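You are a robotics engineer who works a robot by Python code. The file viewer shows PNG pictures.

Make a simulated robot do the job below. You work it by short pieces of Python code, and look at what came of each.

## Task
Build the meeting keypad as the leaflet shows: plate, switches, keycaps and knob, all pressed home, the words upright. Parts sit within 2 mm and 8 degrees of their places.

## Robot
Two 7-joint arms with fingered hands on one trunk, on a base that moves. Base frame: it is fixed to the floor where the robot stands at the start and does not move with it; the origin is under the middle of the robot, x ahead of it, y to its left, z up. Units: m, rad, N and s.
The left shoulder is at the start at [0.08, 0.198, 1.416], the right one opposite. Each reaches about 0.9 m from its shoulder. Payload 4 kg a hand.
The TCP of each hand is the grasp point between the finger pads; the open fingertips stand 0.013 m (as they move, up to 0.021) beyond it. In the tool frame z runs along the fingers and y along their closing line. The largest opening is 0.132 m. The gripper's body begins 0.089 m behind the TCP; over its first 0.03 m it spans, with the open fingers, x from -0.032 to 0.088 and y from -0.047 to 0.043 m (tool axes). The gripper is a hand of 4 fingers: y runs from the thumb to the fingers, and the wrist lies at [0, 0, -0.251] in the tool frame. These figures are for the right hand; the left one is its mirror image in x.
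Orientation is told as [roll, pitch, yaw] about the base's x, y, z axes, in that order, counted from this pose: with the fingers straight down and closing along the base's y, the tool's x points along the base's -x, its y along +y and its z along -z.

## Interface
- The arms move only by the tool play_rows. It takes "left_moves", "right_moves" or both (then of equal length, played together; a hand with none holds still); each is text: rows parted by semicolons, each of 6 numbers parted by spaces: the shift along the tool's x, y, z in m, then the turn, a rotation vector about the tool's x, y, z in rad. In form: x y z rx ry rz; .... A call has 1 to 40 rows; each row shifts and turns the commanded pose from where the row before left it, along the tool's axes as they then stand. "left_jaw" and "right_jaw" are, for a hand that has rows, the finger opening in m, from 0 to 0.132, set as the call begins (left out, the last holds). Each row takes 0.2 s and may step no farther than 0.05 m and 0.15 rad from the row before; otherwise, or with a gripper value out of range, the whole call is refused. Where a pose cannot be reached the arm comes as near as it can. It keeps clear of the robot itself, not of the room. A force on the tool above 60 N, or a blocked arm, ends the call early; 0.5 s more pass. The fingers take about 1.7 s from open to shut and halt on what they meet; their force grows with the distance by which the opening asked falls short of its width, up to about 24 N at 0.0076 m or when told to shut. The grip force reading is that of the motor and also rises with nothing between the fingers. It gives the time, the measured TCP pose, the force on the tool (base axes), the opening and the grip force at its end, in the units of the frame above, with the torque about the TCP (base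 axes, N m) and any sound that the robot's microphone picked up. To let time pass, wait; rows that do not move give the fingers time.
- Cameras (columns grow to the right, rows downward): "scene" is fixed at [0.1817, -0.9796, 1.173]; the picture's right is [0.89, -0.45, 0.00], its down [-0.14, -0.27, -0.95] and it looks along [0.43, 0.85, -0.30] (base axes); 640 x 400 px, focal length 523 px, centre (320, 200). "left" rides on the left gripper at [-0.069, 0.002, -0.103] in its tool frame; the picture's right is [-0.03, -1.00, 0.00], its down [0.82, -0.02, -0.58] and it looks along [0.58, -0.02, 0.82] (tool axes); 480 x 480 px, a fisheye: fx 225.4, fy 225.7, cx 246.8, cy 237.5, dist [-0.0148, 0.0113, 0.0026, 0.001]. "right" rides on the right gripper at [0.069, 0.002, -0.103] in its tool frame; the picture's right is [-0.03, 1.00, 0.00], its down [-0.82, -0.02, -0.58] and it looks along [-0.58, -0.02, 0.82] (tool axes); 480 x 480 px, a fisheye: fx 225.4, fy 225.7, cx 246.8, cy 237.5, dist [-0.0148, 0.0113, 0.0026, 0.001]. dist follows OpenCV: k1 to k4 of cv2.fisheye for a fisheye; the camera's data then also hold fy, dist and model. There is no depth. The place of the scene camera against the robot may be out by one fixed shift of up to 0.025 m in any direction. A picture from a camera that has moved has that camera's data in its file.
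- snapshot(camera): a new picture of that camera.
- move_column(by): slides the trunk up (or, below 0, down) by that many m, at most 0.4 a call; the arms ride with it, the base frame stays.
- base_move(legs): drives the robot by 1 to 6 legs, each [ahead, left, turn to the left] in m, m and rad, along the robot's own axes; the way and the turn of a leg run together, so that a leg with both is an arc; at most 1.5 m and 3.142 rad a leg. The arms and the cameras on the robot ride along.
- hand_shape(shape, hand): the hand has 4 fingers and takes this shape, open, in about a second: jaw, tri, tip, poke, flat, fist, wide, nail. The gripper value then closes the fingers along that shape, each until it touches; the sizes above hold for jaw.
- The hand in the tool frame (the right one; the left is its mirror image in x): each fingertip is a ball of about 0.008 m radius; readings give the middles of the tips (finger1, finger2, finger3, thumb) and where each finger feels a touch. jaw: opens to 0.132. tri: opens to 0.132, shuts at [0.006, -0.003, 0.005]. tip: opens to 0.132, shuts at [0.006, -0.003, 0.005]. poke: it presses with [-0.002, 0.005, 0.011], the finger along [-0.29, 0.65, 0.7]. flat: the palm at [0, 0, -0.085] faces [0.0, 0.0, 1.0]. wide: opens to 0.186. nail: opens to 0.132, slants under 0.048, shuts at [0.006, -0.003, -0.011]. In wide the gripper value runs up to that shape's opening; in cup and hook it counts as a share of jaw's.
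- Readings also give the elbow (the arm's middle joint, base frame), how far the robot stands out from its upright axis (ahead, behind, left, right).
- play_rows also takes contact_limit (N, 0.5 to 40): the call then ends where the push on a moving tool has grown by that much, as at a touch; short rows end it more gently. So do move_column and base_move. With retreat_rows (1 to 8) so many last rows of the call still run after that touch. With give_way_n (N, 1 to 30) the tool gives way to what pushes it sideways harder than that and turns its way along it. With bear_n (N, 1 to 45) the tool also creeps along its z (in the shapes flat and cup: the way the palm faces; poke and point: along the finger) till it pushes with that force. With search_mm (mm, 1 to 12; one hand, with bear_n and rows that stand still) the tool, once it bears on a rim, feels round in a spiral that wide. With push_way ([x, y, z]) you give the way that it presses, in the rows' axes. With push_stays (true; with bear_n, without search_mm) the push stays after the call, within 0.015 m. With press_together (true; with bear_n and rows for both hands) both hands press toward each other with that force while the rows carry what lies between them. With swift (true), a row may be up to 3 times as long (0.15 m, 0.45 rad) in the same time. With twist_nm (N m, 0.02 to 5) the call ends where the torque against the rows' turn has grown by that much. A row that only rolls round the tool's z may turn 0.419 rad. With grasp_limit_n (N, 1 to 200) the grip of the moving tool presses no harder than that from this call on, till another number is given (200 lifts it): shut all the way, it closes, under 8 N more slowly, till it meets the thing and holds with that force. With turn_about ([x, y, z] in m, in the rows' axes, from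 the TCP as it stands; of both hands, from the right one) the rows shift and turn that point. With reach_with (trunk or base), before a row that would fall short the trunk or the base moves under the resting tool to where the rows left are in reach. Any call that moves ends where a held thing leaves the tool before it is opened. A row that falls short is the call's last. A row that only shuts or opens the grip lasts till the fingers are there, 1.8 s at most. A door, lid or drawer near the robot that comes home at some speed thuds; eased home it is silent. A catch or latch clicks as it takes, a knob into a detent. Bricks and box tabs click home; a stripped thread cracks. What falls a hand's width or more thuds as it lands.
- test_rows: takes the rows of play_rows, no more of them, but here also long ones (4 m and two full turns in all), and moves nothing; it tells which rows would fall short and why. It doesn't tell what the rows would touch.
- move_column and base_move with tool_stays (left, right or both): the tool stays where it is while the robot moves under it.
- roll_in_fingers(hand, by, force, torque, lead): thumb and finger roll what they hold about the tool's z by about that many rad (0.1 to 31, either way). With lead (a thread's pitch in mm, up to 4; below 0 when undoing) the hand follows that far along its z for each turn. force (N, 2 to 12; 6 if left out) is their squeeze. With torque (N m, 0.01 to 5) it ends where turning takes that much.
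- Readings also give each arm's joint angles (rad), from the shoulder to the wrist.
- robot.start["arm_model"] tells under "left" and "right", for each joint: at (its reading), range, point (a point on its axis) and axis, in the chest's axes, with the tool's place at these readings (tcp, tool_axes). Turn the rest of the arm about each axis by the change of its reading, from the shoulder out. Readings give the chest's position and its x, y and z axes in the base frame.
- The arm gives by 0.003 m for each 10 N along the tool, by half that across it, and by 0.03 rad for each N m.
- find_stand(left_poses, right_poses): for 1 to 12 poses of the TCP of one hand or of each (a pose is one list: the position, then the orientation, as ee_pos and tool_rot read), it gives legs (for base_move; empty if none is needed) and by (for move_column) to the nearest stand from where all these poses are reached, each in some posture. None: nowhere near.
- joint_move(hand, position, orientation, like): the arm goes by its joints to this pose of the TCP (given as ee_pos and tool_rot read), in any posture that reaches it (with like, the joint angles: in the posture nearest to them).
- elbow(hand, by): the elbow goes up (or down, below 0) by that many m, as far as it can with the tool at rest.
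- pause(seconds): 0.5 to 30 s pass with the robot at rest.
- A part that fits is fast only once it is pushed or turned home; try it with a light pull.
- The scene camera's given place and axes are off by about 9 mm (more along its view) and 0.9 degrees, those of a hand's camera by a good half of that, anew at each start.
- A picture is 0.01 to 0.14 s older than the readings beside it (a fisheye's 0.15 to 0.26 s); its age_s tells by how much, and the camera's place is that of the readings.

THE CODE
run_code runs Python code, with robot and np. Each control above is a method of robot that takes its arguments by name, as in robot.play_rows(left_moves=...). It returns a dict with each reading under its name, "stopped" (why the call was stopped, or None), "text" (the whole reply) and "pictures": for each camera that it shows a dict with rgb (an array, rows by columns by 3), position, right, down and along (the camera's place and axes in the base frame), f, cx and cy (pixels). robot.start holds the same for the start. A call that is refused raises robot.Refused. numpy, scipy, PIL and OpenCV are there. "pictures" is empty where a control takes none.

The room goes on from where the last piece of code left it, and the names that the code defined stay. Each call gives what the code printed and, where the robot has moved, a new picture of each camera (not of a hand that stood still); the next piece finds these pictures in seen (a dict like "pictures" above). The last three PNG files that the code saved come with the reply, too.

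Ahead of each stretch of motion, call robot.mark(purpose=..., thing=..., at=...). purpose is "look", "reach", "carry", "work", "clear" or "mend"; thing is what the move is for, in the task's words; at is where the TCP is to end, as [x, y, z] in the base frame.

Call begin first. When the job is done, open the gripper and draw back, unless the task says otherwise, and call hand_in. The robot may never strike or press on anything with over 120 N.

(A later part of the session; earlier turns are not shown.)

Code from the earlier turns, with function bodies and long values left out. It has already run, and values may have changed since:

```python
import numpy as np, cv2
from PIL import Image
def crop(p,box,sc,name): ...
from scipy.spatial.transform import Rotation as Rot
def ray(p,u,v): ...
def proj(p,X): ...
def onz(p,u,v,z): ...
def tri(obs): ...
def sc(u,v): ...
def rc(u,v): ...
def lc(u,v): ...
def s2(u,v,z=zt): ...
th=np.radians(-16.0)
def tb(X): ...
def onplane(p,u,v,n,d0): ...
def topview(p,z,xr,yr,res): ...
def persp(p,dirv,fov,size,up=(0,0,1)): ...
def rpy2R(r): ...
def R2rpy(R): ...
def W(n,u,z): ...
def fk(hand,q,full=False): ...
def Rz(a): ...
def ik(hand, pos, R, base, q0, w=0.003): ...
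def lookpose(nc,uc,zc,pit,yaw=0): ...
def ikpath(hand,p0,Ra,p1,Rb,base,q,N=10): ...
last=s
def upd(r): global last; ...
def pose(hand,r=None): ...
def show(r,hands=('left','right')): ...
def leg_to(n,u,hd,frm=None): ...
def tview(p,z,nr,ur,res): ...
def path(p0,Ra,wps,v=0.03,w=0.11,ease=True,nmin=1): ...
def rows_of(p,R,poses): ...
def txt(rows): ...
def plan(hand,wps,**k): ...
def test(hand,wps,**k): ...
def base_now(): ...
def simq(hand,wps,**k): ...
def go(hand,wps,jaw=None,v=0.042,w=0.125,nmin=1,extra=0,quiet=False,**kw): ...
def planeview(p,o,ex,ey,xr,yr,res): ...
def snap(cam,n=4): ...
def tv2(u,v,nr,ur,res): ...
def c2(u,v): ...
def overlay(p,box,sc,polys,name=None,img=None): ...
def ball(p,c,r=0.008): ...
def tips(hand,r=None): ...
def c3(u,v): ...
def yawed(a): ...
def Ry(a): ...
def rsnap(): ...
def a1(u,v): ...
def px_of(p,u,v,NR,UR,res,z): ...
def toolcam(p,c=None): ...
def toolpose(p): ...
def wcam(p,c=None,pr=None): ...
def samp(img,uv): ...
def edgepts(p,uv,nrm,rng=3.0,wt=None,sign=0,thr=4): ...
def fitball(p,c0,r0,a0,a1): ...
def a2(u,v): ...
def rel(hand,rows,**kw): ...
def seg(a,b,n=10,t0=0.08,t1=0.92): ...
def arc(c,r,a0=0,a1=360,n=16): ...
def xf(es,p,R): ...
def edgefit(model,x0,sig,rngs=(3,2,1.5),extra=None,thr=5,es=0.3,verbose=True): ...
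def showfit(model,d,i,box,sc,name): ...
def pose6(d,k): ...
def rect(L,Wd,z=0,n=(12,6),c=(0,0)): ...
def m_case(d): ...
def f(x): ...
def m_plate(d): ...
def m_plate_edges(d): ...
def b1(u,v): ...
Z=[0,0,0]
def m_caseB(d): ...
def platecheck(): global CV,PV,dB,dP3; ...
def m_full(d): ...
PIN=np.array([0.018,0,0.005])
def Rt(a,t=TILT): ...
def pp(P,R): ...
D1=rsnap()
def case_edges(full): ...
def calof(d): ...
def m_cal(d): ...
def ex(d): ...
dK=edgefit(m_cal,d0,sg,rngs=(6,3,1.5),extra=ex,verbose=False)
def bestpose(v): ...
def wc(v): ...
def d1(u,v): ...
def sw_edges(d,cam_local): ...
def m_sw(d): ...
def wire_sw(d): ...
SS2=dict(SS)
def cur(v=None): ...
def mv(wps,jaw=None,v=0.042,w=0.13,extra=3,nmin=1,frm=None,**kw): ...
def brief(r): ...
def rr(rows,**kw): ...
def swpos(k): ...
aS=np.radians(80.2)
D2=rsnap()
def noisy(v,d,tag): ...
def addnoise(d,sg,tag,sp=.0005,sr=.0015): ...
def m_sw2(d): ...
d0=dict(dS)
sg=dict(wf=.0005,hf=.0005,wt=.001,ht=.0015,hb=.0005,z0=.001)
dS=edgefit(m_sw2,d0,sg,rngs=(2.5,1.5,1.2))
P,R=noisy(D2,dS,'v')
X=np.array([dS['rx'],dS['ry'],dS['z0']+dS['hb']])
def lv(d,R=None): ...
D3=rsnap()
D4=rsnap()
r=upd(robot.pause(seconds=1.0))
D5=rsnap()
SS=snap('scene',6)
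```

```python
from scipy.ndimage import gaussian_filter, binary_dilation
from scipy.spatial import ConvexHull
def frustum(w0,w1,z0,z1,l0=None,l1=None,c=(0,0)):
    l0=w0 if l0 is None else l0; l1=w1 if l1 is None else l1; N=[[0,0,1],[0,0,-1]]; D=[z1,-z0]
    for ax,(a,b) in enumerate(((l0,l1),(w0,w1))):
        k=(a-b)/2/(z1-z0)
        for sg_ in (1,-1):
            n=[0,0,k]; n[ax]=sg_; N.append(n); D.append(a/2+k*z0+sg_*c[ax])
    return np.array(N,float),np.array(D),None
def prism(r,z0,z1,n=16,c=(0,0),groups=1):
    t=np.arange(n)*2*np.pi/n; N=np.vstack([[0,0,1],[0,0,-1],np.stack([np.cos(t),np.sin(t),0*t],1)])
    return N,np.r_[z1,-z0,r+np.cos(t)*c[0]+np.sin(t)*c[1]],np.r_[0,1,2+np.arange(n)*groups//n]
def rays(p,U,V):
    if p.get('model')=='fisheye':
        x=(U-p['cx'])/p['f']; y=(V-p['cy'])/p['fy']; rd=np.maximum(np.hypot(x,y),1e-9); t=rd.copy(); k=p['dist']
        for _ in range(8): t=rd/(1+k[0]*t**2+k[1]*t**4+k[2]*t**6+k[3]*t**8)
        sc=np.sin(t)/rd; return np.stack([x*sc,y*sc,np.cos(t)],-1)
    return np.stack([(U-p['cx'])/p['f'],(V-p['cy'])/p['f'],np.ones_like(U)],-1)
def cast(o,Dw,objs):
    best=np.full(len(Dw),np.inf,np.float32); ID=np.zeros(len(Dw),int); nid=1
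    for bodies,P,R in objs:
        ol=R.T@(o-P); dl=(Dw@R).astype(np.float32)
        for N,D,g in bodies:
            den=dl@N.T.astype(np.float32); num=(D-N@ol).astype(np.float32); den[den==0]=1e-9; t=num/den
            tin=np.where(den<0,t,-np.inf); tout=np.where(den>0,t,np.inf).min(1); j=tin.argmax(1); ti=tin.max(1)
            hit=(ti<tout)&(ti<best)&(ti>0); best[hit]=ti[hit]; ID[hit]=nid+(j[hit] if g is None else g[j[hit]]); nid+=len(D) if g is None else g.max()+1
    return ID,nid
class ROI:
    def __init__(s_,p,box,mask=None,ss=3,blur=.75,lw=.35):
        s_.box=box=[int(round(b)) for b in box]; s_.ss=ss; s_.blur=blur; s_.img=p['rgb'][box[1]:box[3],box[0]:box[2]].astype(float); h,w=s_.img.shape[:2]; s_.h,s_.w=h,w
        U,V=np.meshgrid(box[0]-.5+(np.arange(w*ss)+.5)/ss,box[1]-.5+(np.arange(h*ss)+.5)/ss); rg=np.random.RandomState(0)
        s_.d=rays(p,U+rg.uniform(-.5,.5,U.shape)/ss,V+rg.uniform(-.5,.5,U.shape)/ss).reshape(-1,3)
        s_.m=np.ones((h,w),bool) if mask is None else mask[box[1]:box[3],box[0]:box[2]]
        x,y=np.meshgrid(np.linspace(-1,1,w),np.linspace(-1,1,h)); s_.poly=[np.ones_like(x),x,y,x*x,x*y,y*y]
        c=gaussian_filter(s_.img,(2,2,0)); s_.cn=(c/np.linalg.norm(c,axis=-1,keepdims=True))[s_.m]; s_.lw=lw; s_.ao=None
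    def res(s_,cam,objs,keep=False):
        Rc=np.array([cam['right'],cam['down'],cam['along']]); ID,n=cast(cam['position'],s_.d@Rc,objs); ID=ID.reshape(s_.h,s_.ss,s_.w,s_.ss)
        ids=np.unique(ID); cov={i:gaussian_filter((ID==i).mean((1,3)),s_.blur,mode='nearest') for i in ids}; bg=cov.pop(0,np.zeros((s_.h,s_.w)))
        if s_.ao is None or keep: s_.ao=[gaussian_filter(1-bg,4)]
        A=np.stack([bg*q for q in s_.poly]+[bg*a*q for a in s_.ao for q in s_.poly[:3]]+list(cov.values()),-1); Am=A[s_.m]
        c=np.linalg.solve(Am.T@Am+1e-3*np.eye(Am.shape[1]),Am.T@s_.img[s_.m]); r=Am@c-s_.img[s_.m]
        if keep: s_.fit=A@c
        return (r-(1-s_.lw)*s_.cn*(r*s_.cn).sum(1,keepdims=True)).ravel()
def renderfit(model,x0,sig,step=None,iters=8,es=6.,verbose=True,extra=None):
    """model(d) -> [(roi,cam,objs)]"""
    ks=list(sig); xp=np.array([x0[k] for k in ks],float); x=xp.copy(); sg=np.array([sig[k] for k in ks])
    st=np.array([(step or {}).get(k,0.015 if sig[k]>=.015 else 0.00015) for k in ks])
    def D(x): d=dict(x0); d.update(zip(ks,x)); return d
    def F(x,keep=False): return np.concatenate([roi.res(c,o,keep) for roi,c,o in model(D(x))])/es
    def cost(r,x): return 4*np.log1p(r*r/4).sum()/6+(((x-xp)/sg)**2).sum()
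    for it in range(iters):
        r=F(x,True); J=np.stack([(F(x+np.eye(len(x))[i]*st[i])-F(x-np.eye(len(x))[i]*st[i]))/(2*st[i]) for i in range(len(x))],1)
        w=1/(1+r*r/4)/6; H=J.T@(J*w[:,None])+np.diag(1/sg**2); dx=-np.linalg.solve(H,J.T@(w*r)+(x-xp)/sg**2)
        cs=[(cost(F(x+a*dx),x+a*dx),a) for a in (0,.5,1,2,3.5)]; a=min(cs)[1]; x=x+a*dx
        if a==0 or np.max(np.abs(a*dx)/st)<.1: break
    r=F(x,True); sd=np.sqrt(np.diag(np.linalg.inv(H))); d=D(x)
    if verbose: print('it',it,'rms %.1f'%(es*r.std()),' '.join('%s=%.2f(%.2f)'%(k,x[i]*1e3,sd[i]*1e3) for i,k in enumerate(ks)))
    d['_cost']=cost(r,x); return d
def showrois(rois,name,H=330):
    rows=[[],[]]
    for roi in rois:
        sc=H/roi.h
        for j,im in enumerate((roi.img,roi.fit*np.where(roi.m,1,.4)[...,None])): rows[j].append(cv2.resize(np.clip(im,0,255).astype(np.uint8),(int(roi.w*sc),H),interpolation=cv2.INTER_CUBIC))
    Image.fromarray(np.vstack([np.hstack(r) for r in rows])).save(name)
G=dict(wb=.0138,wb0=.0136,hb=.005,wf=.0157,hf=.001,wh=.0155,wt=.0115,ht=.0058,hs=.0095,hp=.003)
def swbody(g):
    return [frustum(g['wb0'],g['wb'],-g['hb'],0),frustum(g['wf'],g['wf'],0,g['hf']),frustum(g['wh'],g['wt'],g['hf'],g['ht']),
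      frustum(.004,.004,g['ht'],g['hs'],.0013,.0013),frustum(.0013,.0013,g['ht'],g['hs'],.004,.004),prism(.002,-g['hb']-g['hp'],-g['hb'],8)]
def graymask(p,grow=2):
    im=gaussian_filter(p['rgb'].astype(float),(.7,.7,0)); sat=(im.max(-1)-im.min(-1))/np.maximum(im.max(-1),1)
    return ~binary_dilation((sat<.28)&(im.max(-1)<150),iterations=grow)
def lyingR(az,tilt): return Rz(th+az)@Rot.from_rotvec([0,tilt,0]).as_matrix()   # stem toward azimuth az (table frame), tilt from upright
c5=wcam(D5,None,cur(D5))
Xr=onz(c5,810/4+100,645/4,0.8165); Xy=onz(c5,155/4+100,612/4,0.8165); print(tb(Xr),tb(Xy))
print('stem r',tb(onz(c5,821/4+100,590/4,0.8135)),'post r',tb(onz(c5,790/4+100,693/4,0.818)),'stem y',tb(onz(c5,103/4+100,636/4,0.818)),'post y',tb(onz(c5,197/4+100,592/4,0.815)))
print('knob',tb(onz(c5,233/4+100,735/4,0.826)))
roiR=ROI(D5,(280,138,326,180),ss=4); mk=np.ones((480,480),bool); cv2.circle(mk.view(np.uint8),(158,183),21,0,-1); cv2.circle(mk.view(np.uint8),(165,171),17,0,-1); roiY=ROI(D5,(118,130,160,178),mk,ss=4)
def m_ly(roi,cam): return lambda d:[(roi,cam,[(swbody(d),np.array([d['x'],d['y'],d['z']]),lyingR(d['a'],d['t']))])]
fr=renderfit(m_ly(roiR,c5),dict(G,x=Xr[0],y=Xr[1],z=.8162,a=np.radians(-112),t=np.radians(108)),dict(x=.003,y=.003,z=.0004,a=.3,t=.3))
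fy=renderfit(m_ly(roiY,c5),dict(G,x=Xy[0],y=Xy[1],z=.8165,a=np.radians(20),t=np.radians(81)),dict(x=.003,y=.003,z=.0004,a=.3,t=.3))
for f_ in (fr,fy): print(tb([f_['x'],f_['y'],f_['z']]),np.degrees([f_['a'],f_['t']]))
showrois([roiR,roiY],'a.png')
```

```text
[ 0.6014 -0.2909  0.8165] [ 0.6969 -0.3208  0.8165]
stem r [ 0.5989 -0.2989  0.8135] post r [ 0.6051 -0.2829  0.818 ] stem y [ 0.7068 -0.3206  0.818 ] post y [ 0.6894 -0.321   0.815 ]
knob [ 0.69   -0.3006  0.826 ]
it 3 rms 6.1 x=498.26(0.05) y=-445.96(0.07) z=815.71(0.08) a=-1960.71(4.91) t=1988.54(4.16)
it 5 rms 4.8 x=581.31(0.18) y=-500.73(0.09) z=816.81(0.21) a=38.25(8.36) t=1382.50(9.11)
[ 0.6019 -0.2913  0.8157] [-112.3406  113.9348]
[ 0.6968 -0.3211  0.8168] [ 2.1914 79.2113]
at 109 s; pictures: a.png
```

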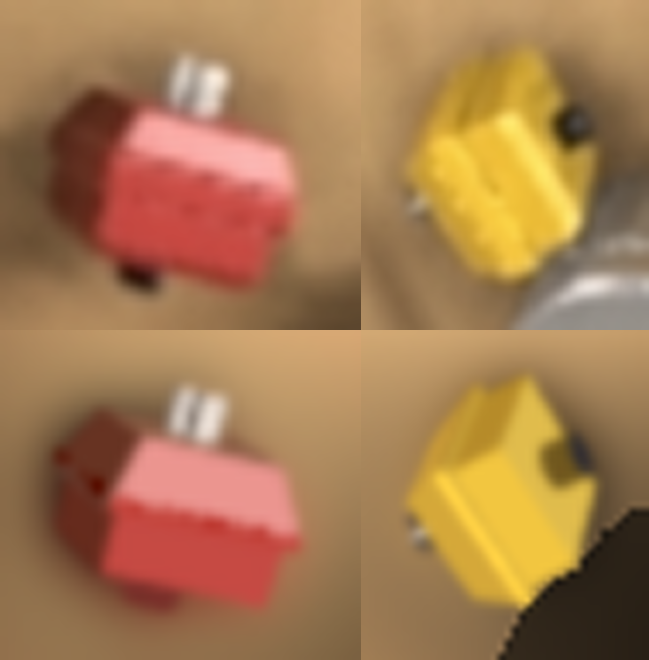

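```python
import time
def swbody(g):
    return [frustum(g['wb0'],g['wb'],-g['hb'],-g['hb']+g['hc']),frustum(g['wb'],g['wb'],-g['hb']+g['hc'],0),frustum(g['wf'],g['wf'],0,g['hf']),frustum(g['wf'],g['wt'],g['hf'],g['ht']),
      frustum(.004,.004,g['ht'],g['hs'],.0013,.0013),frustum(.0013,.0013,g['ht'],g['hs'],.004,.004),prism(g['rp'],-g['hb']-g['hp'],-g['hb'],8)]
G=dict(wb=.0137,wb0=.012,hb=.005,hc=.0013,wf=.0156,hf=.0028,wt=.0115,ht=.0058,hs=.0095,hp=.003,rp=.0018)
cD1=wcam(D1,None,noisy(D1,dS,'u')); cD2=wcam(D2,None,noisy(D2,dS,'v'))
def roi_at(v,cam,X,hw,mask=None,hh=None,**k):
    c=proj(cam,X); hh=hh or hw; return ROI(v,(max(c[0]-hw,0),max(c[1]-hh,0),min(c[0]+hw,480),min(c[1]+hh,480)),mask,**k)
ups=[('r',D2,cD2,21),('y',D2,cD2,26),('b',D1,cD1,16)]
rois=[roi_at(v,c,swpos(k),hw,graymask(v)|(np.abs(np.arange(480)-240)<14)[None,:],blur=.65) for k,v,c,hw in ups]
roiR=ROI(D5,(280,138,326,180),blur=.65); roiY=ROI(D5,(118,130,160,178),mk,blur=.65)
strip=(frustum(.1,.1,-.004,0)[0],frustum(.1,.1,-.004,0)[1],None)
def m_all(d):
    b=swbody(d); out=[]
    for roi,(k,v,c,hw) in zip(rois,ups): out.append((roi,c,[(b[:-1],np.array([d[k+'x'],d[k+'y'],.8128+d['hb']]),Rz(d[k+'a']))]))
    for roi,k in ((roiR,'R'),(roiY,'Y')): out.append((roi,c5,[(b,np.array([d[k+'x'],d[k+'y'],d[k+'z']]),lyingR(d[k+'a'],d[k+'t']))]))
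    return out
d0=dict(G); sg={k:.0007 for k in G}
for k in 'ryb':
    for j in 'xya': d0[k+j]=dS[k+j]; sg[k+j]=.05 if j=='a' else .002
for k,f_ in (('R',fr),('Y',fy)):
    for j in 'xyzat': d0[k+j]=f_[j]; sg[k+j]=.3 if j in 'at' else (.0004 if j=='z' else .002)
d0['Rt']=np.radians(92); d0['Rz']=d0['Yz']=.8165
t0=time.time(); dG=renderfit(m_all,d0,sg,iters=7); print(time.time()-t0)
for k in 'RY': print(tb([dG[k+j] for j in 'xyz']),np.degrees([dG[k+'a'],dG[k+'t']]))
showrois(rois+[roiR,roiY],'a.png',280)
```

```text
it 3 rms 4.9 wb=13.94(0.08) wb0=12.66(0.13) hb=5.59(0.06) hc=1.66(0.09) wf=15.20(0.05) hf=2.09(0.10) wt=11.32(0.07) ht=5.13(0.07) hs=9.33(0.07) hp=3.12(0.14) rp=1.66(0.09) rx=533.25(0.04) ry=-456.94(0.04) ra=1178.97(6.39) yx=513.90(0.02) yy=-498.94(0.03) ya=1166.07(3.51) bx=552.74(0.07) by=-417.02(0.08) ba=1047.59(9.94) Rx=498.66(0.05) Ry=-445.03(0.16) Rz=815.30(0.18) Ra=-1983.48(6.97) Rt=1634.89(8.60) Yx=581.40(0.16) Yy=-500.83(0.08) Yz=816.75(0.16) Ya=16.21(8.08) Yt=1306.33(7.41)
42.26263689994812
[ 0.602  -0.2903  0.8153] [-113.6448   93.6722]
[ 0.6969 -0.3212  0.8168] [ 0.9285 74.8472]
at 109 s; pictures: a.png
```

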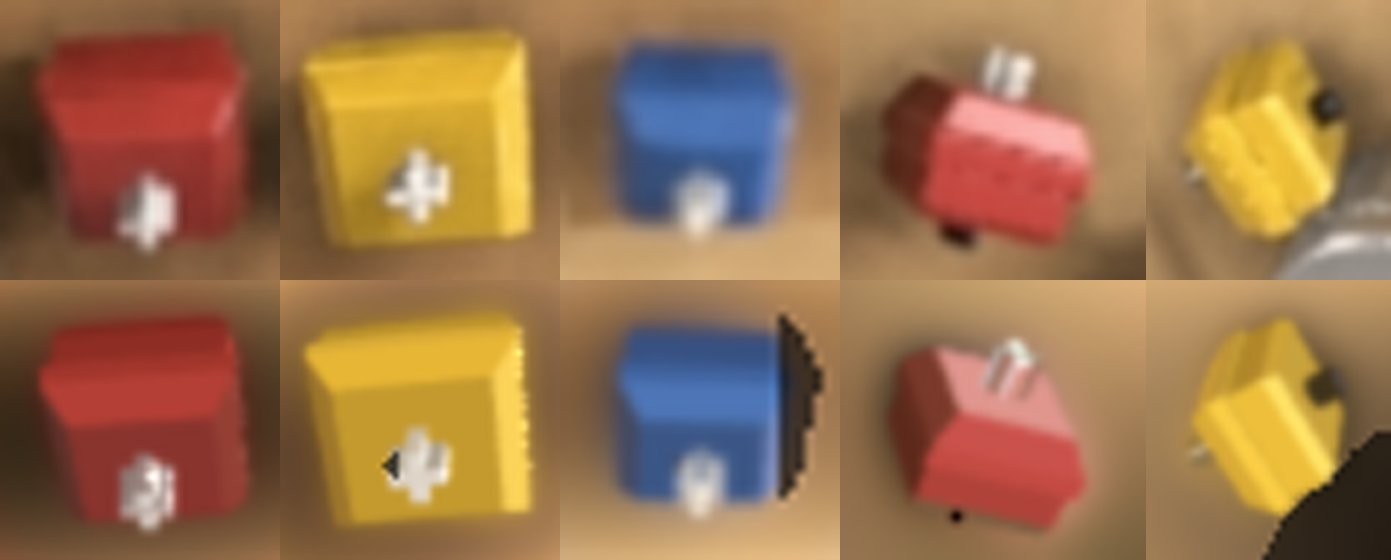

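```python
def onecol(b): return (b[0],b[1],np.zeros(len(b[1]),int))
def swbody(g):
    return [frustum(g['wb0'],g['wb'],-g['hb'],-g['hb']+g['hc']),frustum(g['wb'],g['wb'],-g['hb']+g['hc'],0),frustum(g['wf'],g['wf'],0,g['hf']),frustum(g['wf'],g['wt'],g['hf'],g['ht']),
      onecol(frustum(.004,.004,g['ht'],g['hs'],.0013,.0013)),onecol(frustum(.0013,.0013,g['ht'],g['hs'],.004,.004)),onecol(prism(g['rp'],-g['hb']-g['hp'],-g['hb'],8))]
def _res(s_,cam,objs,keep=False):
    key=hash(np.concatenate([cam['position'],cam['along']]+[np.r_[P,R.ravel(),np.concatenate([np.r_[b[1],b[0].ravel()] for b in bs])] for bs,P,R in objs]).tobytes())
    if not keep and getattr(s_,'key',None)==key: return s_.r0
    Rc=np.array([cam['right'],cam['down'],cam['along']]); ID,n=cast(cam['position'],s_.d@Rc,objs); ID=ID.reshape(s_.h,s_.ss,s_.w,s_.ss)
    ids=np.unique(ID); cov={i:gaussian_filter((ID==i).mean((1,3)),s_.blur,mode='nearest') for i in ids}; bg=cov.pop(0,np.zeros((s_.h,s_.w)))
    if s_.ao is None or keep: s_.ao=[gaussian_filter(1-bg,4)]
    A=np.stack([bg*q for q in s_.poly]+[bg*a*q for a in s_.ao for q in s_.poly[:3]]+list(cov.values()),-1); Am=A[s_.m]; Y=s_.img[s_.m]
    c0=(Am.T@Y)/(Am.sum(0)[:,None]+1e-6); c0[:9]=0; lam=np.r_[np.full(9,1e-3),np.full(len(cov),.35)]
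    c=np.linalg.solve(Am.T@Am+np.diag(lam),Am.T@Y+lam[:,None]*c0); r=Am@c-Y
    r=(r-(1-s_.lw)*s_.cn*(r*s_.cn).sum(1,keepdims=True)).ravel()
    if keep: s_.fit=A@c; s_.key=key; s_.r0=r
    return r
ROI.res=_res
d0=dict(G); sg={k:.0005 for k in G}
for k in 'ryb':
    for j in 'xya': d0[k+j]=dS[k+j]; sg[k+j]=.03 if j=='a' else .002
for k,f_ in (('R',fr),('Y',fy)):
    for j in 'xyzat': d0[k+j]=f_[j]; sg[k+j]=.3 if j in 'at' else (.0004 if j=='z' else .002)
d0['Rt']=np.radians(123); d0['Rz']=d0['Yz']=.8165
t0=time.time(); dG=renderfit(m_all,d0,sg,iters=8); print(time.time()-t0)
for k in 'RY': print(tb([dG[k+j] for j in 'xyz']),np.degrees([dG[k+'a'],dG[k+'t']]))
showrois(rois+[roiR,roiY],'a.png',280)
```

```text
it 5 rms 4.1 wb=13.93(0.08) wb0=12.51(0.16) hb=5.95(0.08) hc=1.81(0.10) wf=15.36(0.05) hf=2.36(0.09) wt=10.97(0.07) ht=5.74(0.08) hs=9.73(0.09) hp=2.68(0.16) rp=1.61(0.09) rx=532.72(0.04) ry=-457.54(0.07) ra=1156.90(7.22) yx=513.63(0.02) yy=-499.20(0.03) ya=1146.49(3.90) bx=552.40(0.06) by=-417.66(0.08) ba=1053.73(8.85) Rx=498.60(0.06) Ry=-446.15(0.14) Rz=816.14(0.18) Ra=-2029.97(6.54) Rt=1995.00(9.57) Yx=581.85(0.16) Yy=-500.79(0.07) Yz=816.34(0.16) Ya=6.54(8.21) Yt=1311.38(8.03)
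32.221503257751465
[ 0.6023 -0.2914  0.8161] [-116.3085  114.3049]
[ 0.6973 -0.321   0.8163] [ 0.3748 75.1363]
at 109 s; pictures: a.png
```

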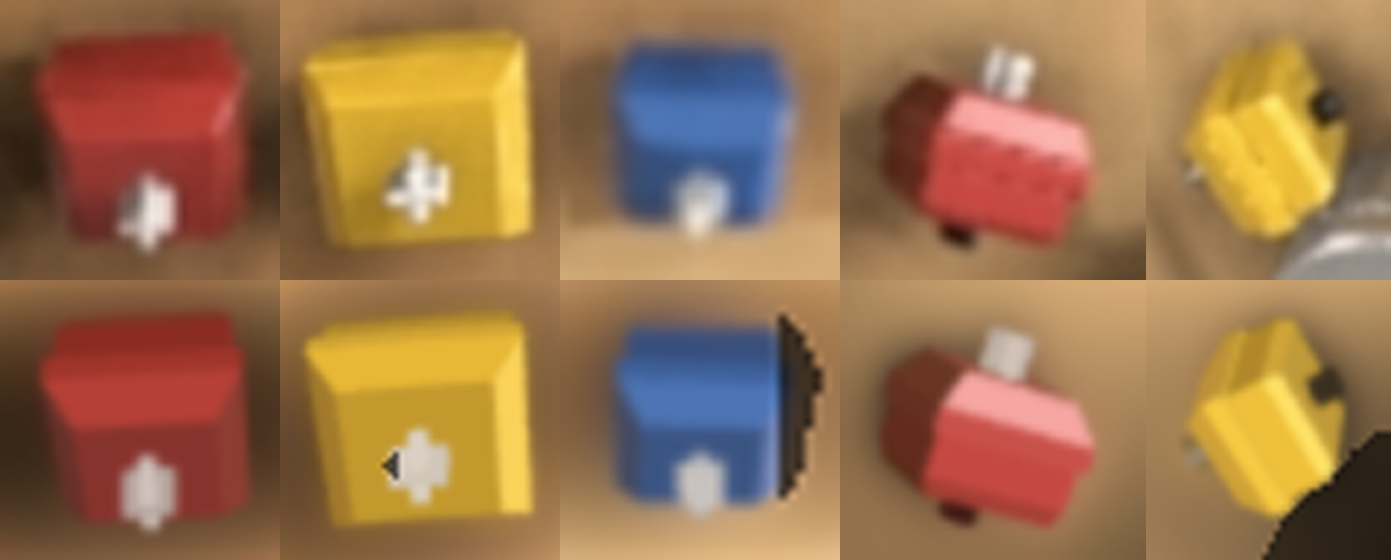

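```python
G={k:dG[k] for k in G}; G.update(hb=.0057,hf=.0024,wf=.0155,ht=.0057,wt=.0112); SWB=swbody(G)
hs=[onz(c5,100+u/4-.5,v/4-.5,0.8132) for u,v in ((477,22),(512,373),(542,648))]
for h in hs: print(tb(h))
hb_=hs[2]+(hs[2]-hs[0])/2; print('blue',tb(hb_),np.degrees(np.arctan2(*(tb(hs[2])-tb(hs[0]))[[1,0]])))
SS3=dict(SS2,rgb=SS['rgb']); print('green',tb(onz(SS3,295+803/6,240+935/6,0.808)))
aB=np.radians(78); T12=np.radians(12)
tgt=pp(hb_*[1,1,0]+[0,0,0.840],Rt(aB,T12))
robot.mark(purpose='reach',thing='blue switch',at=list(map(float,tgt[0]-[0,0,0.015])))
r=mv([tgt],jaw=0.022,v=0.02,w=0.06)
E1=rsnap(); cE=wcam(E1,None,cur(E1))
def swR(d,k=''): return Rz(d[k+'a'])@Rot.from_rotvec([d.get(k+'r',0),d.get(k+'t',0),0]).as_matrix()
def fit_up(v,X0,a0,hw=20,zs=.0004):
    c=wcam(v,None,cur(v)); roi=roi_at(v,c,X0,hw,graymask(v)|(np.abs(np.arange(480)-proj(c,X0)[0])<8)[None,:],blur=.65)
    d=renderfit(lambda d:[(roi,c,[(SWB[:-1],np.array([d['x'],d['y'],d['z']]),Rz(d['a']))])],dict(x=X0[0],y=X0[1],z=X0[2],a=a0),dict(x=.003,y=.003,z=zs,a=.15))
    showrois([roi],'a.png'); X=np.array([d['x'],d['y'],d['z']]); print(tb(X),np.degrees(d['a']-th)); return X,d['a']
Xb,ab=fit_up(E1,np.array([hb_[0],hb_[1],0.8189]),th+aB)
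crop(E1,(150,100,330,300),5,'b.png')
```

```text
[ 0.6291 -0.385   0.8132]
[ 0.6358 -0.3403  0.8132]
[ 0.6424 -0.2955  0.8132]
blue [ 0.649  -0.2507  0.8132] 81.56795129586048
green [ 0.6384 -0.447   0.808 ]
t 110.9 pinch [ 0.6482 -0.25    0.8396] rot [0.002, -0.215, 1.082] F [0.1, -0.1, -0.5] mean [-0.12, -0.35, 0.07] w 0.0204 g 0.1 q7 -0.705
it 7 rms 4.0 x=553.45(0.09) y=-418.09(0.12) z=819.04(0.19) a=1085.02(10.44)
[ 0.6473 -0.2493  0.819 ] 78.16731368036014
at 111 s; pictures: scene, right, a.png, b.png
```

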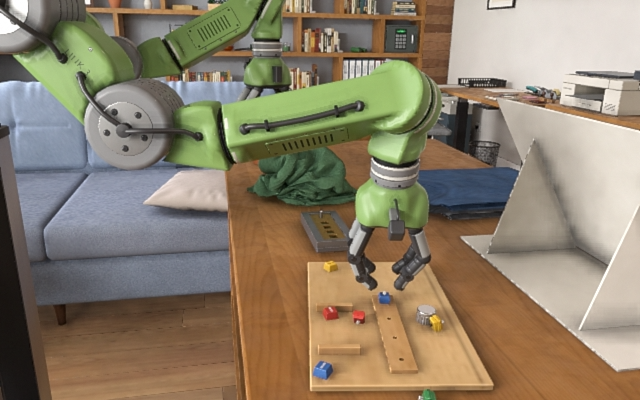

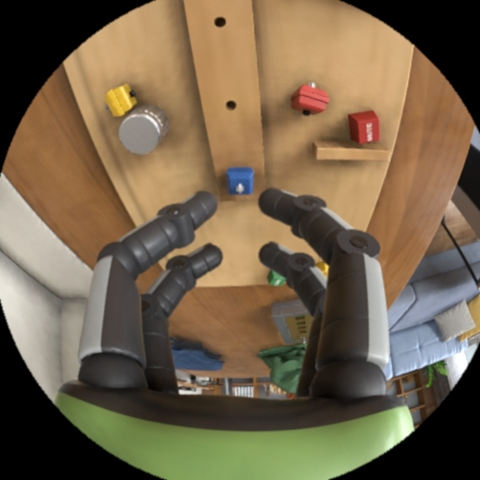

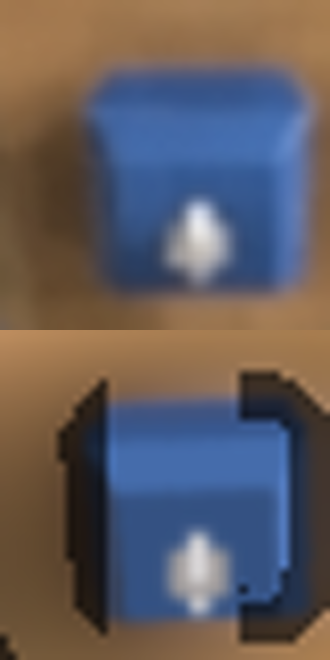

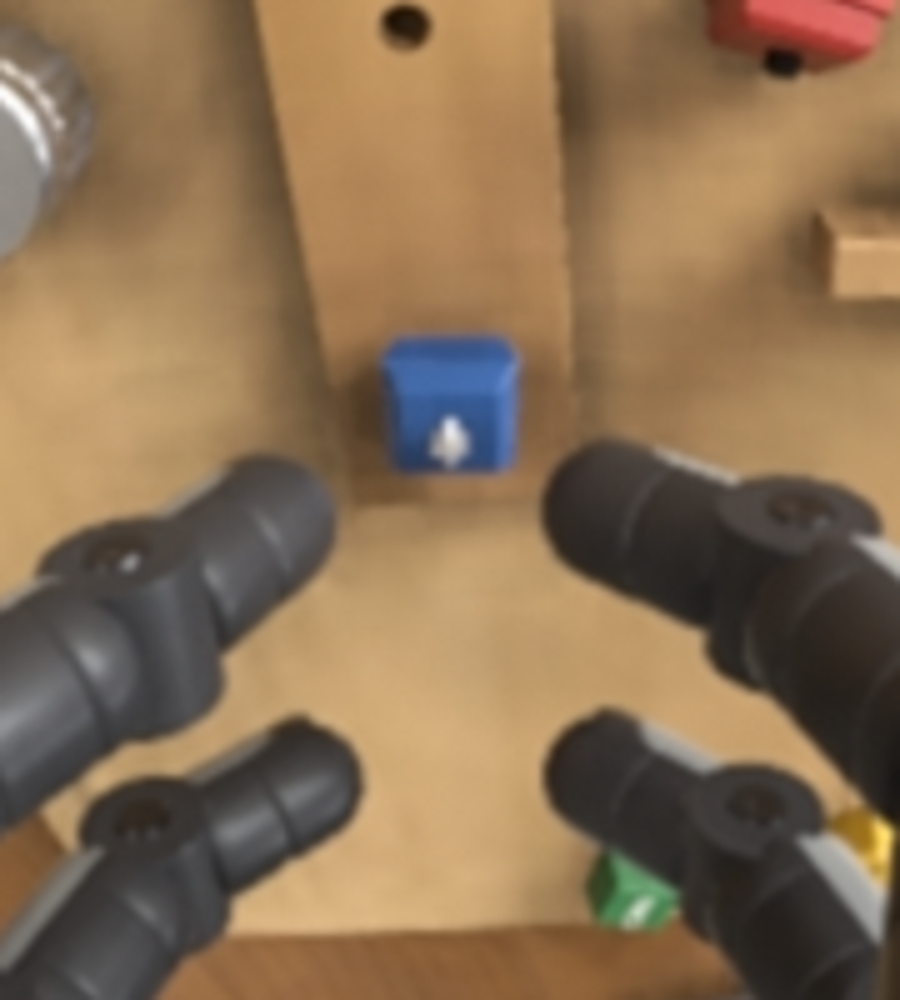

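```python
from scipy.ndimage import binary_opening
def graymask(p,grow=2,vmax=150):
    im=gaussian_filter(p['rgb'].astype(float),(.7,.7,0)); sat=(im.max(-1)-im.min(-1))/np.maximum(im.max(-1),1)
    g=((sat<.28)|(im.max(-1)<52))&(im.max(-1)<vmax)
    return ~binary_dilation(binary_opening(g,iterations=4),iterations=grow)
def fit_up(v,X0,a0,hw=20,zs=.0004):
    c=wcam(v,None,cur(v)); roi=roi_at(v,c,X0,hw,graymask(v),blur=.65)
    d=renderfit(lambda d:[(roi,c,[(SWB[:-1],np.array([d['x'],d['y'],d['z']]),Rz(d['a']))])],dict(x=X0[0],y=X0[1],z=X0[2],a=a0),dict(x=.003,y=.003,z=zs,a=.15))
    showrois([roi],'a.png'); X=np.array([d['x'],d['y'],d['z']]); print(tb(X),np.degrees(d['a']-th)); return X,d['a']
Xb,ab=fit_up(E1,Xb,ab)
r=mv([pp(Xb*[1,1,0]+[0,0,0.8245],Rt(ab-th,T12))],v=0.006,contact_limit=3)
E2=rsnap(); Xb2,ab2=fit_up(E2,Xb,ab)
def offs(X,v,pin=PIN):
    P,R=cur(v); left=R[:,1]*[1,1,0]; left/=np.linalg.norm(left); ah=np.cross(left,[0,0,1]); d=X-P-R@pin
    return np.array([d@ah,d@left,d[2]])
print('offset mm',offs(Xb2,E2)*1e3)
crop(E2,(170,140,310,280),6,'b.png')
```

```text
it 1 rms 4.2 x=553.59(0.06) y=-417.88(0.10) z=818.72(0.16) a=1060.52(4.72)
[ 0.6473 -0.2491  0.8187] 76.76337600843164
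t 112.7 pinch [ 0.6472 -0.2499  0.825 ] rot [-0.001, -0.208, 1.063] F [-0.1, 0.5, -1.1] mean [-0.01, -0.25, -0.09] w 0.0204 g 0.0 q7 -0.646
it 4 rms 4.4 x=553.12(0.08) y=-418.92(0.11) z=818.30(0.16) a=1038.16(4.93)
[ 0.6472 -0.2502  0.8183] 75.48208718688723
offset mm [-0.3284 -0.0517 -6.7402]
at 113 s; pictures: scene, right, a.png, b.png
```

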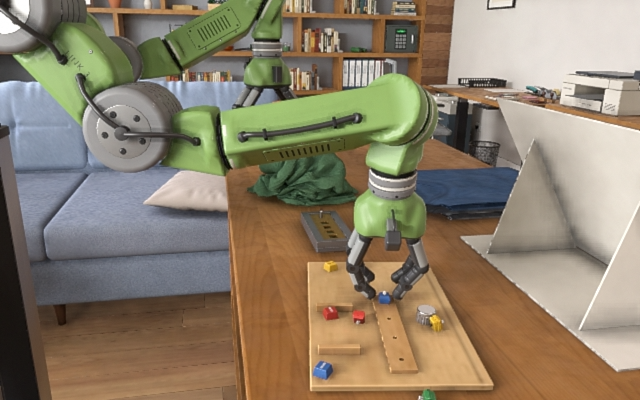

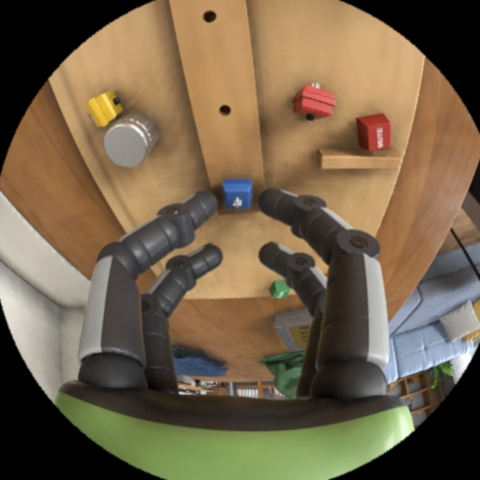

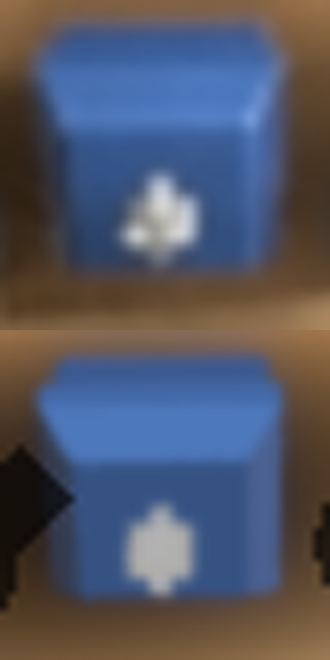

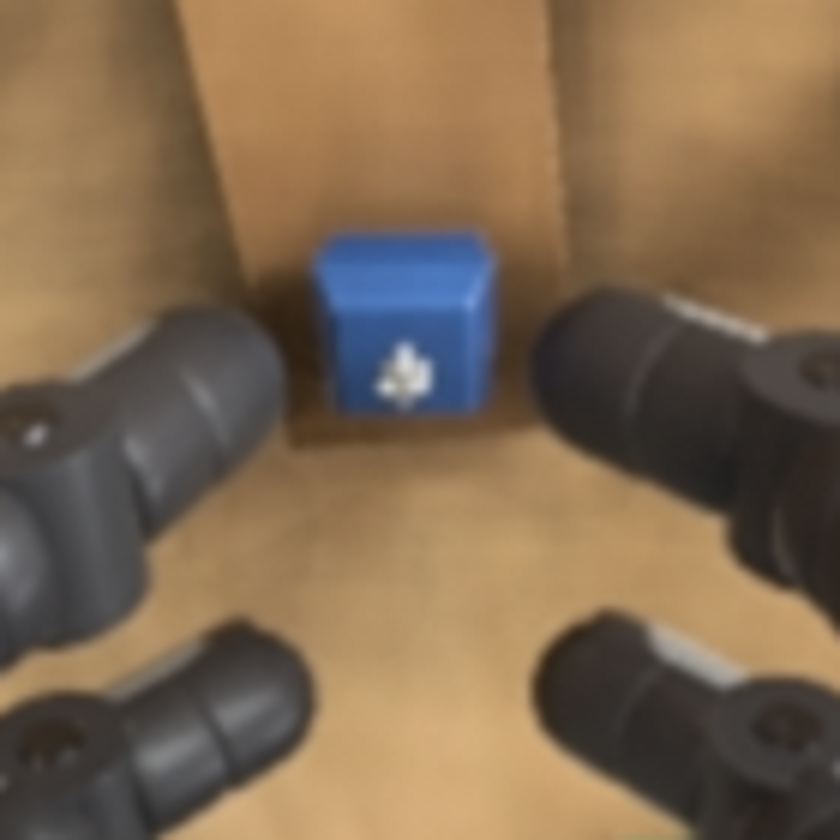

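```python
r=rr([lv([-0.0002,0,-0.0008]),Z])
r=rr([Z]*3,right_jaw=0.0,grasp_limit_n=3); print(r['right_fingertips'])
r=upd(robot.pause(seconds=0.5)); brief(r); print(r['right_fingertips'])
E3=rsnap(); crop(E3,(170,140,310,280),6,'b.png')
```

```text
t 113.2 pinch [ 0.6475 -0.2486  0.8229] rot [0.001, -0.208, 1.063] F [0.3, -0.3, 0.7] mean None w 0.0204 g 0.0 q7 -0.642
t 114.7 pinch [ 0.6473 -0.2489  0.8238] rot [-0.001, -0.206, 1.063] F [-0.1, -0.5, 0.6] mean [0.03, -0.11, 0.62] w 0.0033 g 2.7 q7 -0.644
  | right_touch: [[0.0191, 0.0091, 0.008], -, -, [0.0185, -0.0053, 0.0076]]
[[0.0174, 0.014, 0.0058], [-0.0184, 0.0059, 0.005], [-0.0183, -0.0064, 0.0048], [0.0188, -0.012, 0.0059]]
t 115.2 pinch [ 0.6474 -0.2489  0.8237] rot [-0.001, -0.206, 1.063] F [0.1, 0.5, 0.6] mean [0.26, -0.56, 1.34] w 0.0033 g 3.0 q7 -0.644
  | right_touch: [[0.019, 0.0084, 0.0084], -, -, [0.0188, -0.0053, 0.0063]]
[[0.018, 0.0135, 0.0052], [-0.0184, 0.0059, 0.005], [-0.0183, -0.0064, 0.0048], [0.0188, -0.012, 0.0059]]
at 115 s; pictures: scene, right, b.png
```

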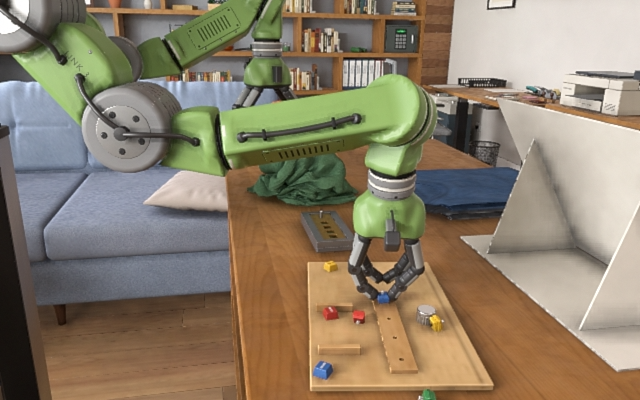

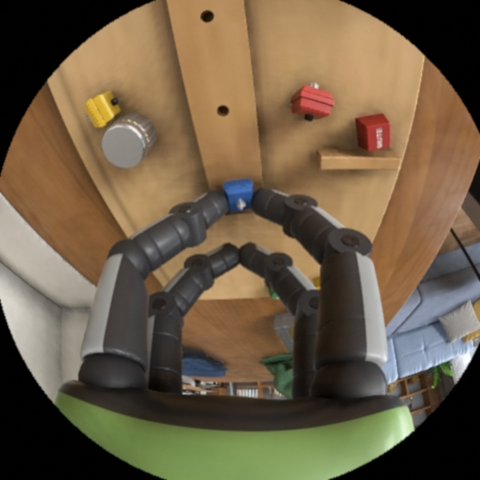

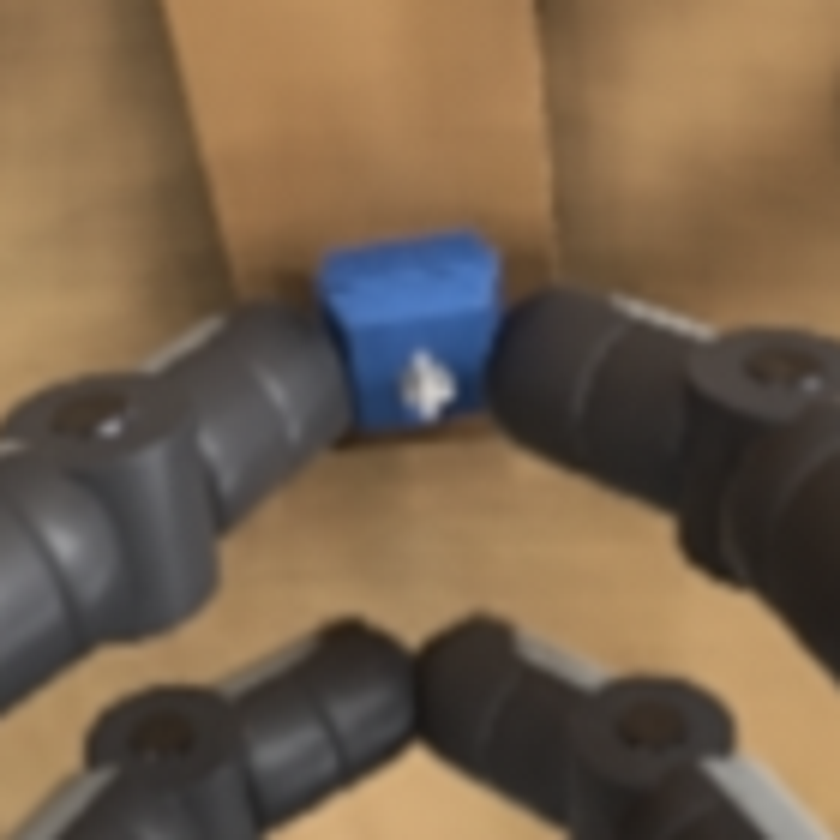

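```python
robot.mark(purpose='carry',thing='blue switch',at=list(map(float,W(0.62,0.043,0.84))))
r=rr([lv([0,0,0.0015])]*2+[lv([0,0,0.002])]*2+[Z]*3); print(r['right_fingertips'])
E4=rsnap(); crop(E4,(170,140,310,280),6,'b.png')
```

```text
t 116.7 pinch [ 0.6475 -0.2495  0.8316] rot [-0.001, -0.208, 1.063] F [0.5, -0.3, 0.1] mean [-0.14, 0.06, -0.01] w 0.0033 g 2.7 q7 -0.66
  | right_touch: [[0.0191, 0.0087, 0.0077], -, -, [0.0179, -0.0057, 0.0069]]
[[0.018, 0.0135, 0.0052], [-0.0184, 0.0059, 0.005], [-0.0183, -0.0064, 0.0048], [0.0188, -0.012, 0.0059]]
at 117 s; pictures: scene, right, b.png
```

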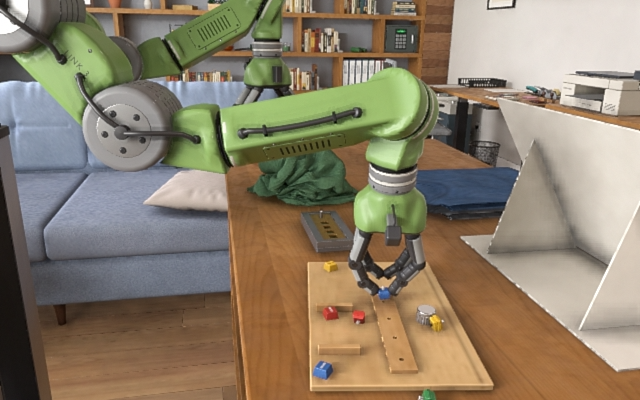

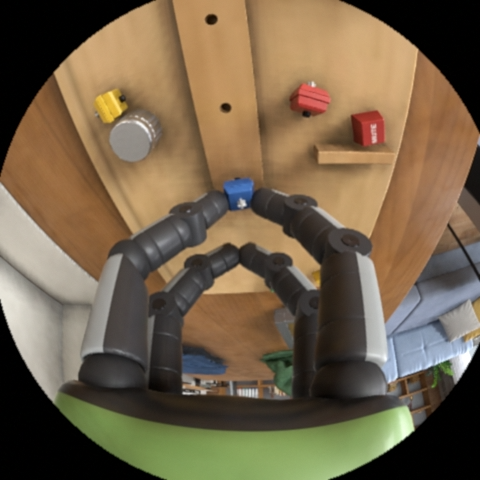

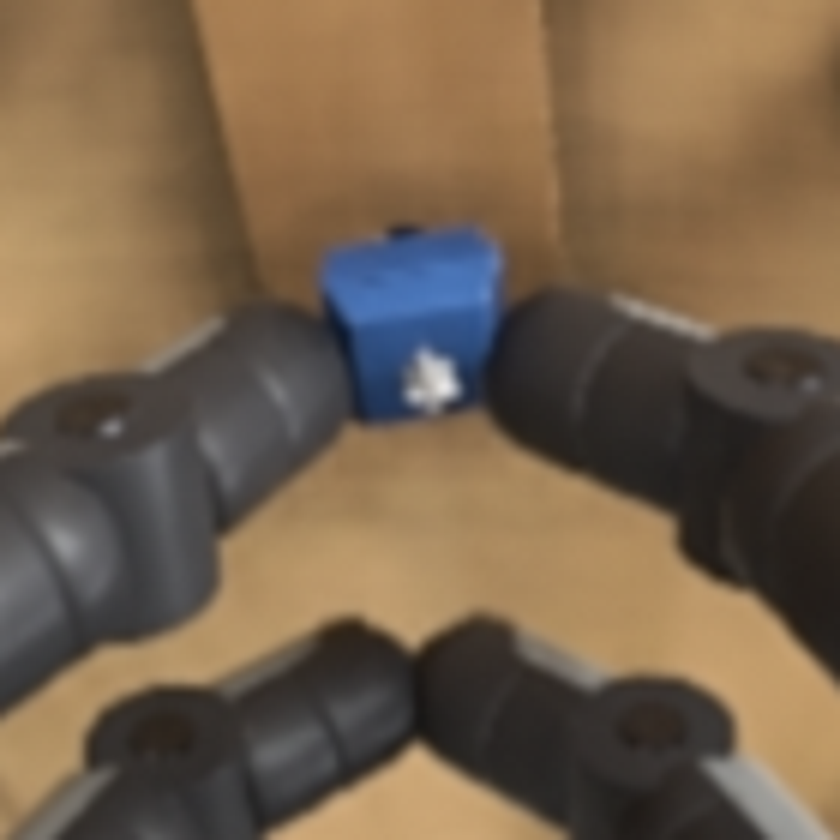

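```python
def RL(t): return (Rt(0,t).T@Ry(0))@np.diag([-1,1,-1.])   # level axes (ahead,left,up) in tool coordinates at tilt t
def held_pose(d,t,pin): 
    L=RL(t); return pin+L@np.array([d['x'],d['y'],d['z']]),L@Rz(d['a'])@Rot.from_rotvec([d['r'],d['t'],0]).as_matrix()
def fit_held(v,t,d0=None,body=None,pin=PIN,hw=22,name='a.png',sig=None,mask=None):
    c=toolcam(v); d0=d0 or dict(x=0,y=0,z=-.0052,a=0,r=0,t=0); body=body or SWB
    roi=roi_at(v,c,held_pose(d0,t,pin)[0],hw,graymask(v,1) if mask is None else mask,blur=.65)
    d=renderfit(lambda d:[(roi,c,[(body,*held_pose(d,t,pin))])],d0,sig or dict(x=.002,y=.002,z=.0007,a=.15,r=.15,t=.15),iters=10)
    showrois([roi],name); return d
h2=fit_held(E2,T12); h3=fit_held(E3,T12,dict(h2,y=.001,z=-.005,r=-.08),name='b.png'); hB=fit_held(E4,T12,h3)
crop(snap('scene',6),(365,275,405,315),20,'c.png')
```

```text
it 3 rms 4.2 x=-0.94(0.12) y=-0.11(0.05) z=-5.94(0.14) a=-39.86(5.11) r=-18.80(7.03) t=3.18(7.67)
it 3 rms 4.5 x=-0.70(0.14) y=0.74(0.08) z=-5.42(0.18) a=45.62(8.90) r=-156.72(10.99) t=82.18(10.43)
it 5 rms 4.8 x=-0.70(0.14) y=0.61(0.07) z=-6.00(0.18) a=22.15(9.71) r=-220.59(10.79) t=83.12(9.62)
at 117 s; pictures: b.png, a.png, c.png
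```

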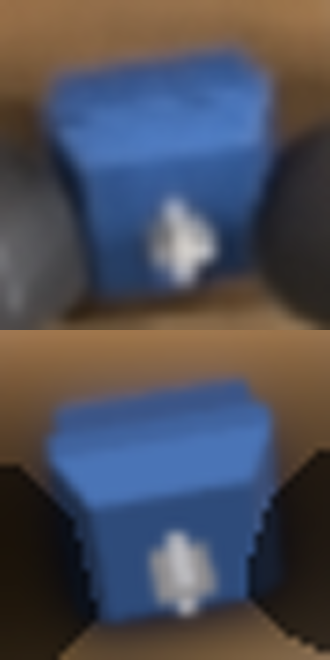

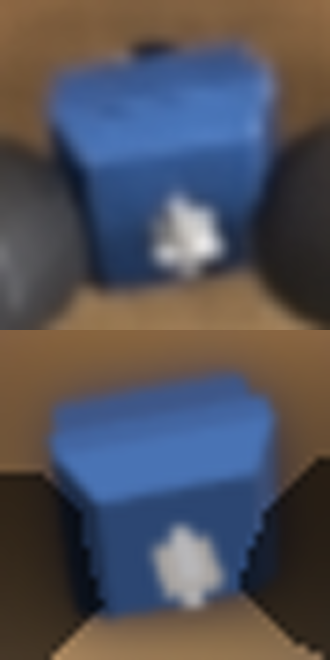

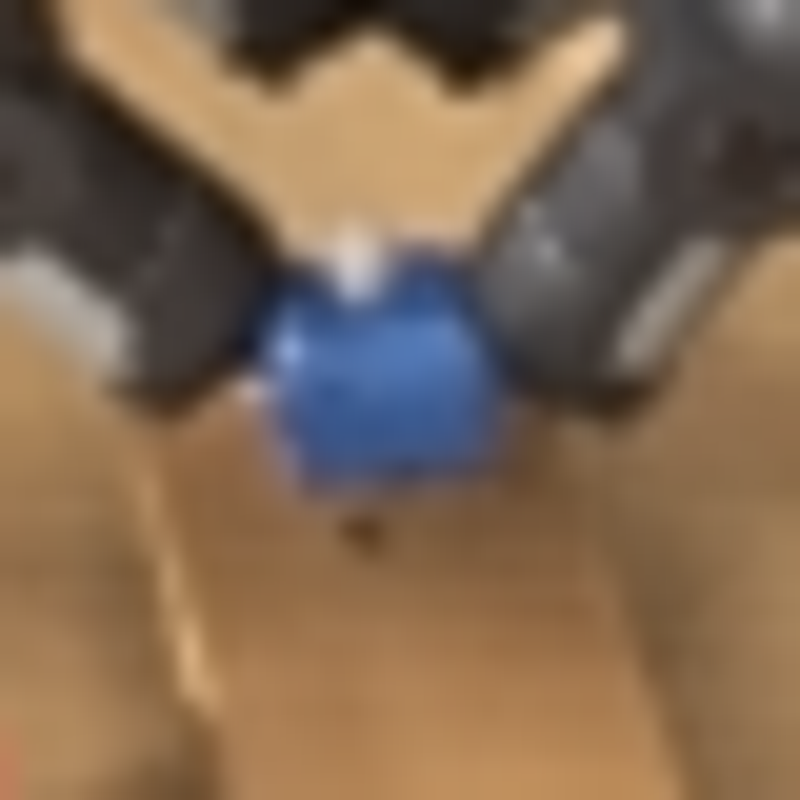

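```python
r=upd(robot.pause(seconds=2)); brief(r); print(r['right_fingertips'])
E5=rsnap(); hB2=fit_held(E5,T12,hB)
Image.fromarray(np.hstack([overlay(v,(210,165,270,225),10,[]) for v in (E4,E5)])).save('b.png')
```

```text
t 118.7 pinch [ 0.6476 -0.2494  0.8316] rot [-0.001, -0.208, 1.063] F [-0.5, 0.0, 0.6] mean [-0.01, 0.02, 0.07] w 0.0033 g 3.3 q7 -0.66
  | right_touch: [[0.0192, 0.009, 0.0079], -, -, [0.0186, -0.0066, 0.0074]]
[[0.018, 0.0135, 0.0052], [-0.0184, 0.0059, 0.005], [-0.0183, -0.0064, 0.0048], [0.0188, -0.012, 0.0059]]
it 1 rms 4.8 x=-0.51(0.15) y=0.47(0.07) z=-6.41(0.18) a=13.50(8.56) r=-236.53(9.74) t=107.70(10.42)
at 119 s; pictures: scene, a.png, b.png
```

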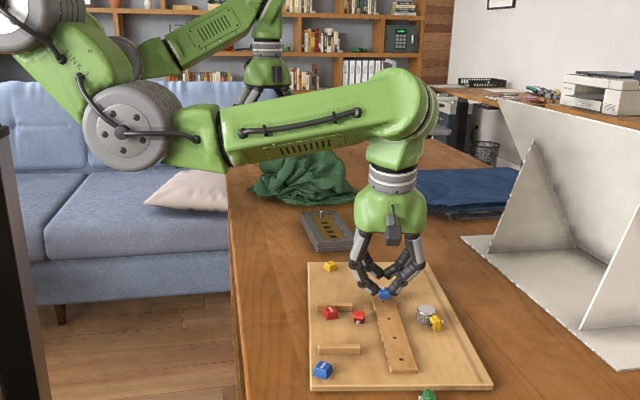

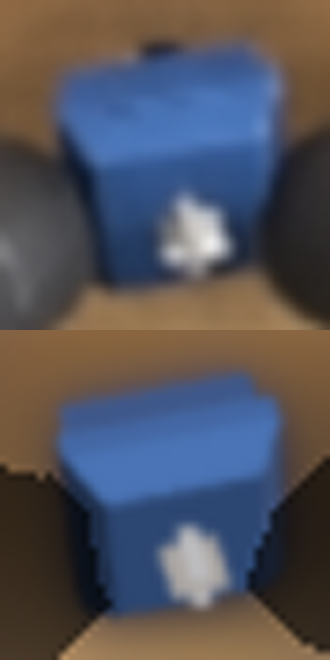

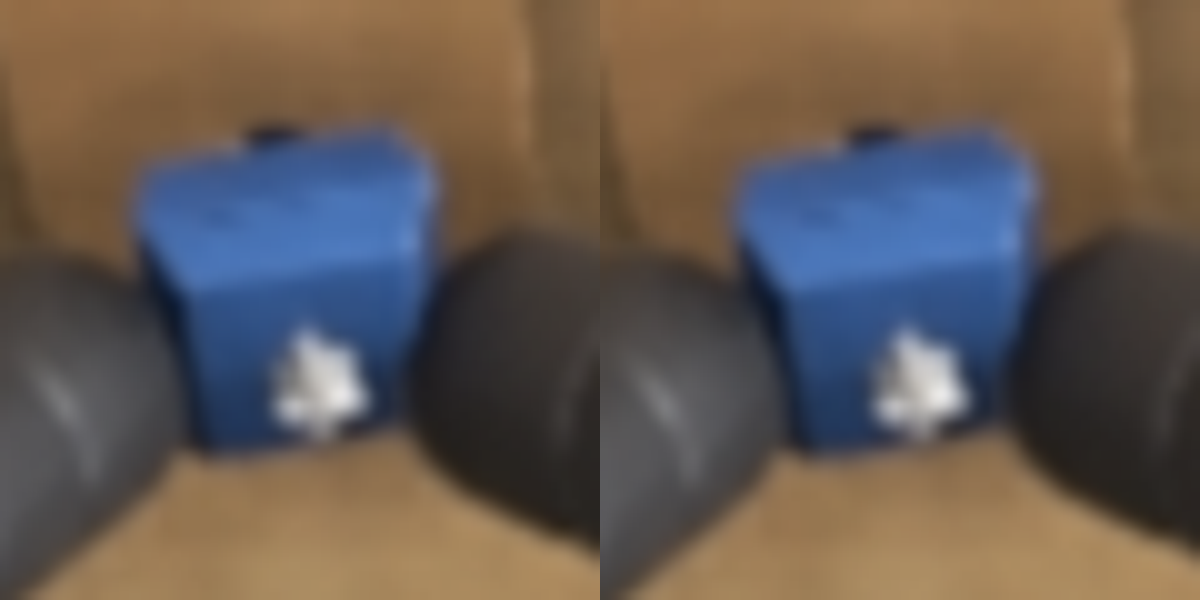

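```python
CASE=dict(cx=dK['cx'],cy=dK['cy'],cz=dK['cz'],ca=dK['ca'])
def casept(x,y=0,z=0):
    p,R=pose6(CASE,'c'); return p+R@[x,y,z]
HX=dict(r=-.054,g=-.030,b=-.006,y=.018)
def tool_for(Po,Ro,ph,Rh):
    R=Ro@Rh.T; return Po-R@ph,R
hB={k:(hB[k]+hB2[k])/2 for k in 'xyzart'}
ph,Rh=held_pose(hB,T12,PIN)
RoB=Rz(CASE['ca'])@Rot.from_rotvec([-0.12,0,0]).as_matrix()
tgt=tool_for(casept(HX['b'],0,-.002+.0057+.009),RoB,ph,Rh); print(tb(tgt[0]),R2rpy(tgt[1]))
p,R=cur()
wps=[(p+W(-0.002,0.02,0.022),R),(tgt[0]+W(0,-0.03,0.016),tgt[1]),tgt]
r=mv(wps,v=0.028,w=0.08)
E6=rsnap(); crop(E6,(130,60,350,340),5,'b.png')
```

```text
[0.6233 0.0422 0.8522] [ 0.1151 -0.3014  1.2782]
t 122.6 pinch [0.6213 0.0242 0.8406] rot [0.113, -0.295, 1.274] F [-0.5, 0.2, -1.2] mean [0.07, 0.3, -0.4] w 0.0029 g 2.5 q7 -0.288
  | right_touch: [[0.0182, 0.0093, 0.008], -, -, [0.0175, -0.0062, 0.0073]]
at 123 s; pictures: scene, right, b.png
```

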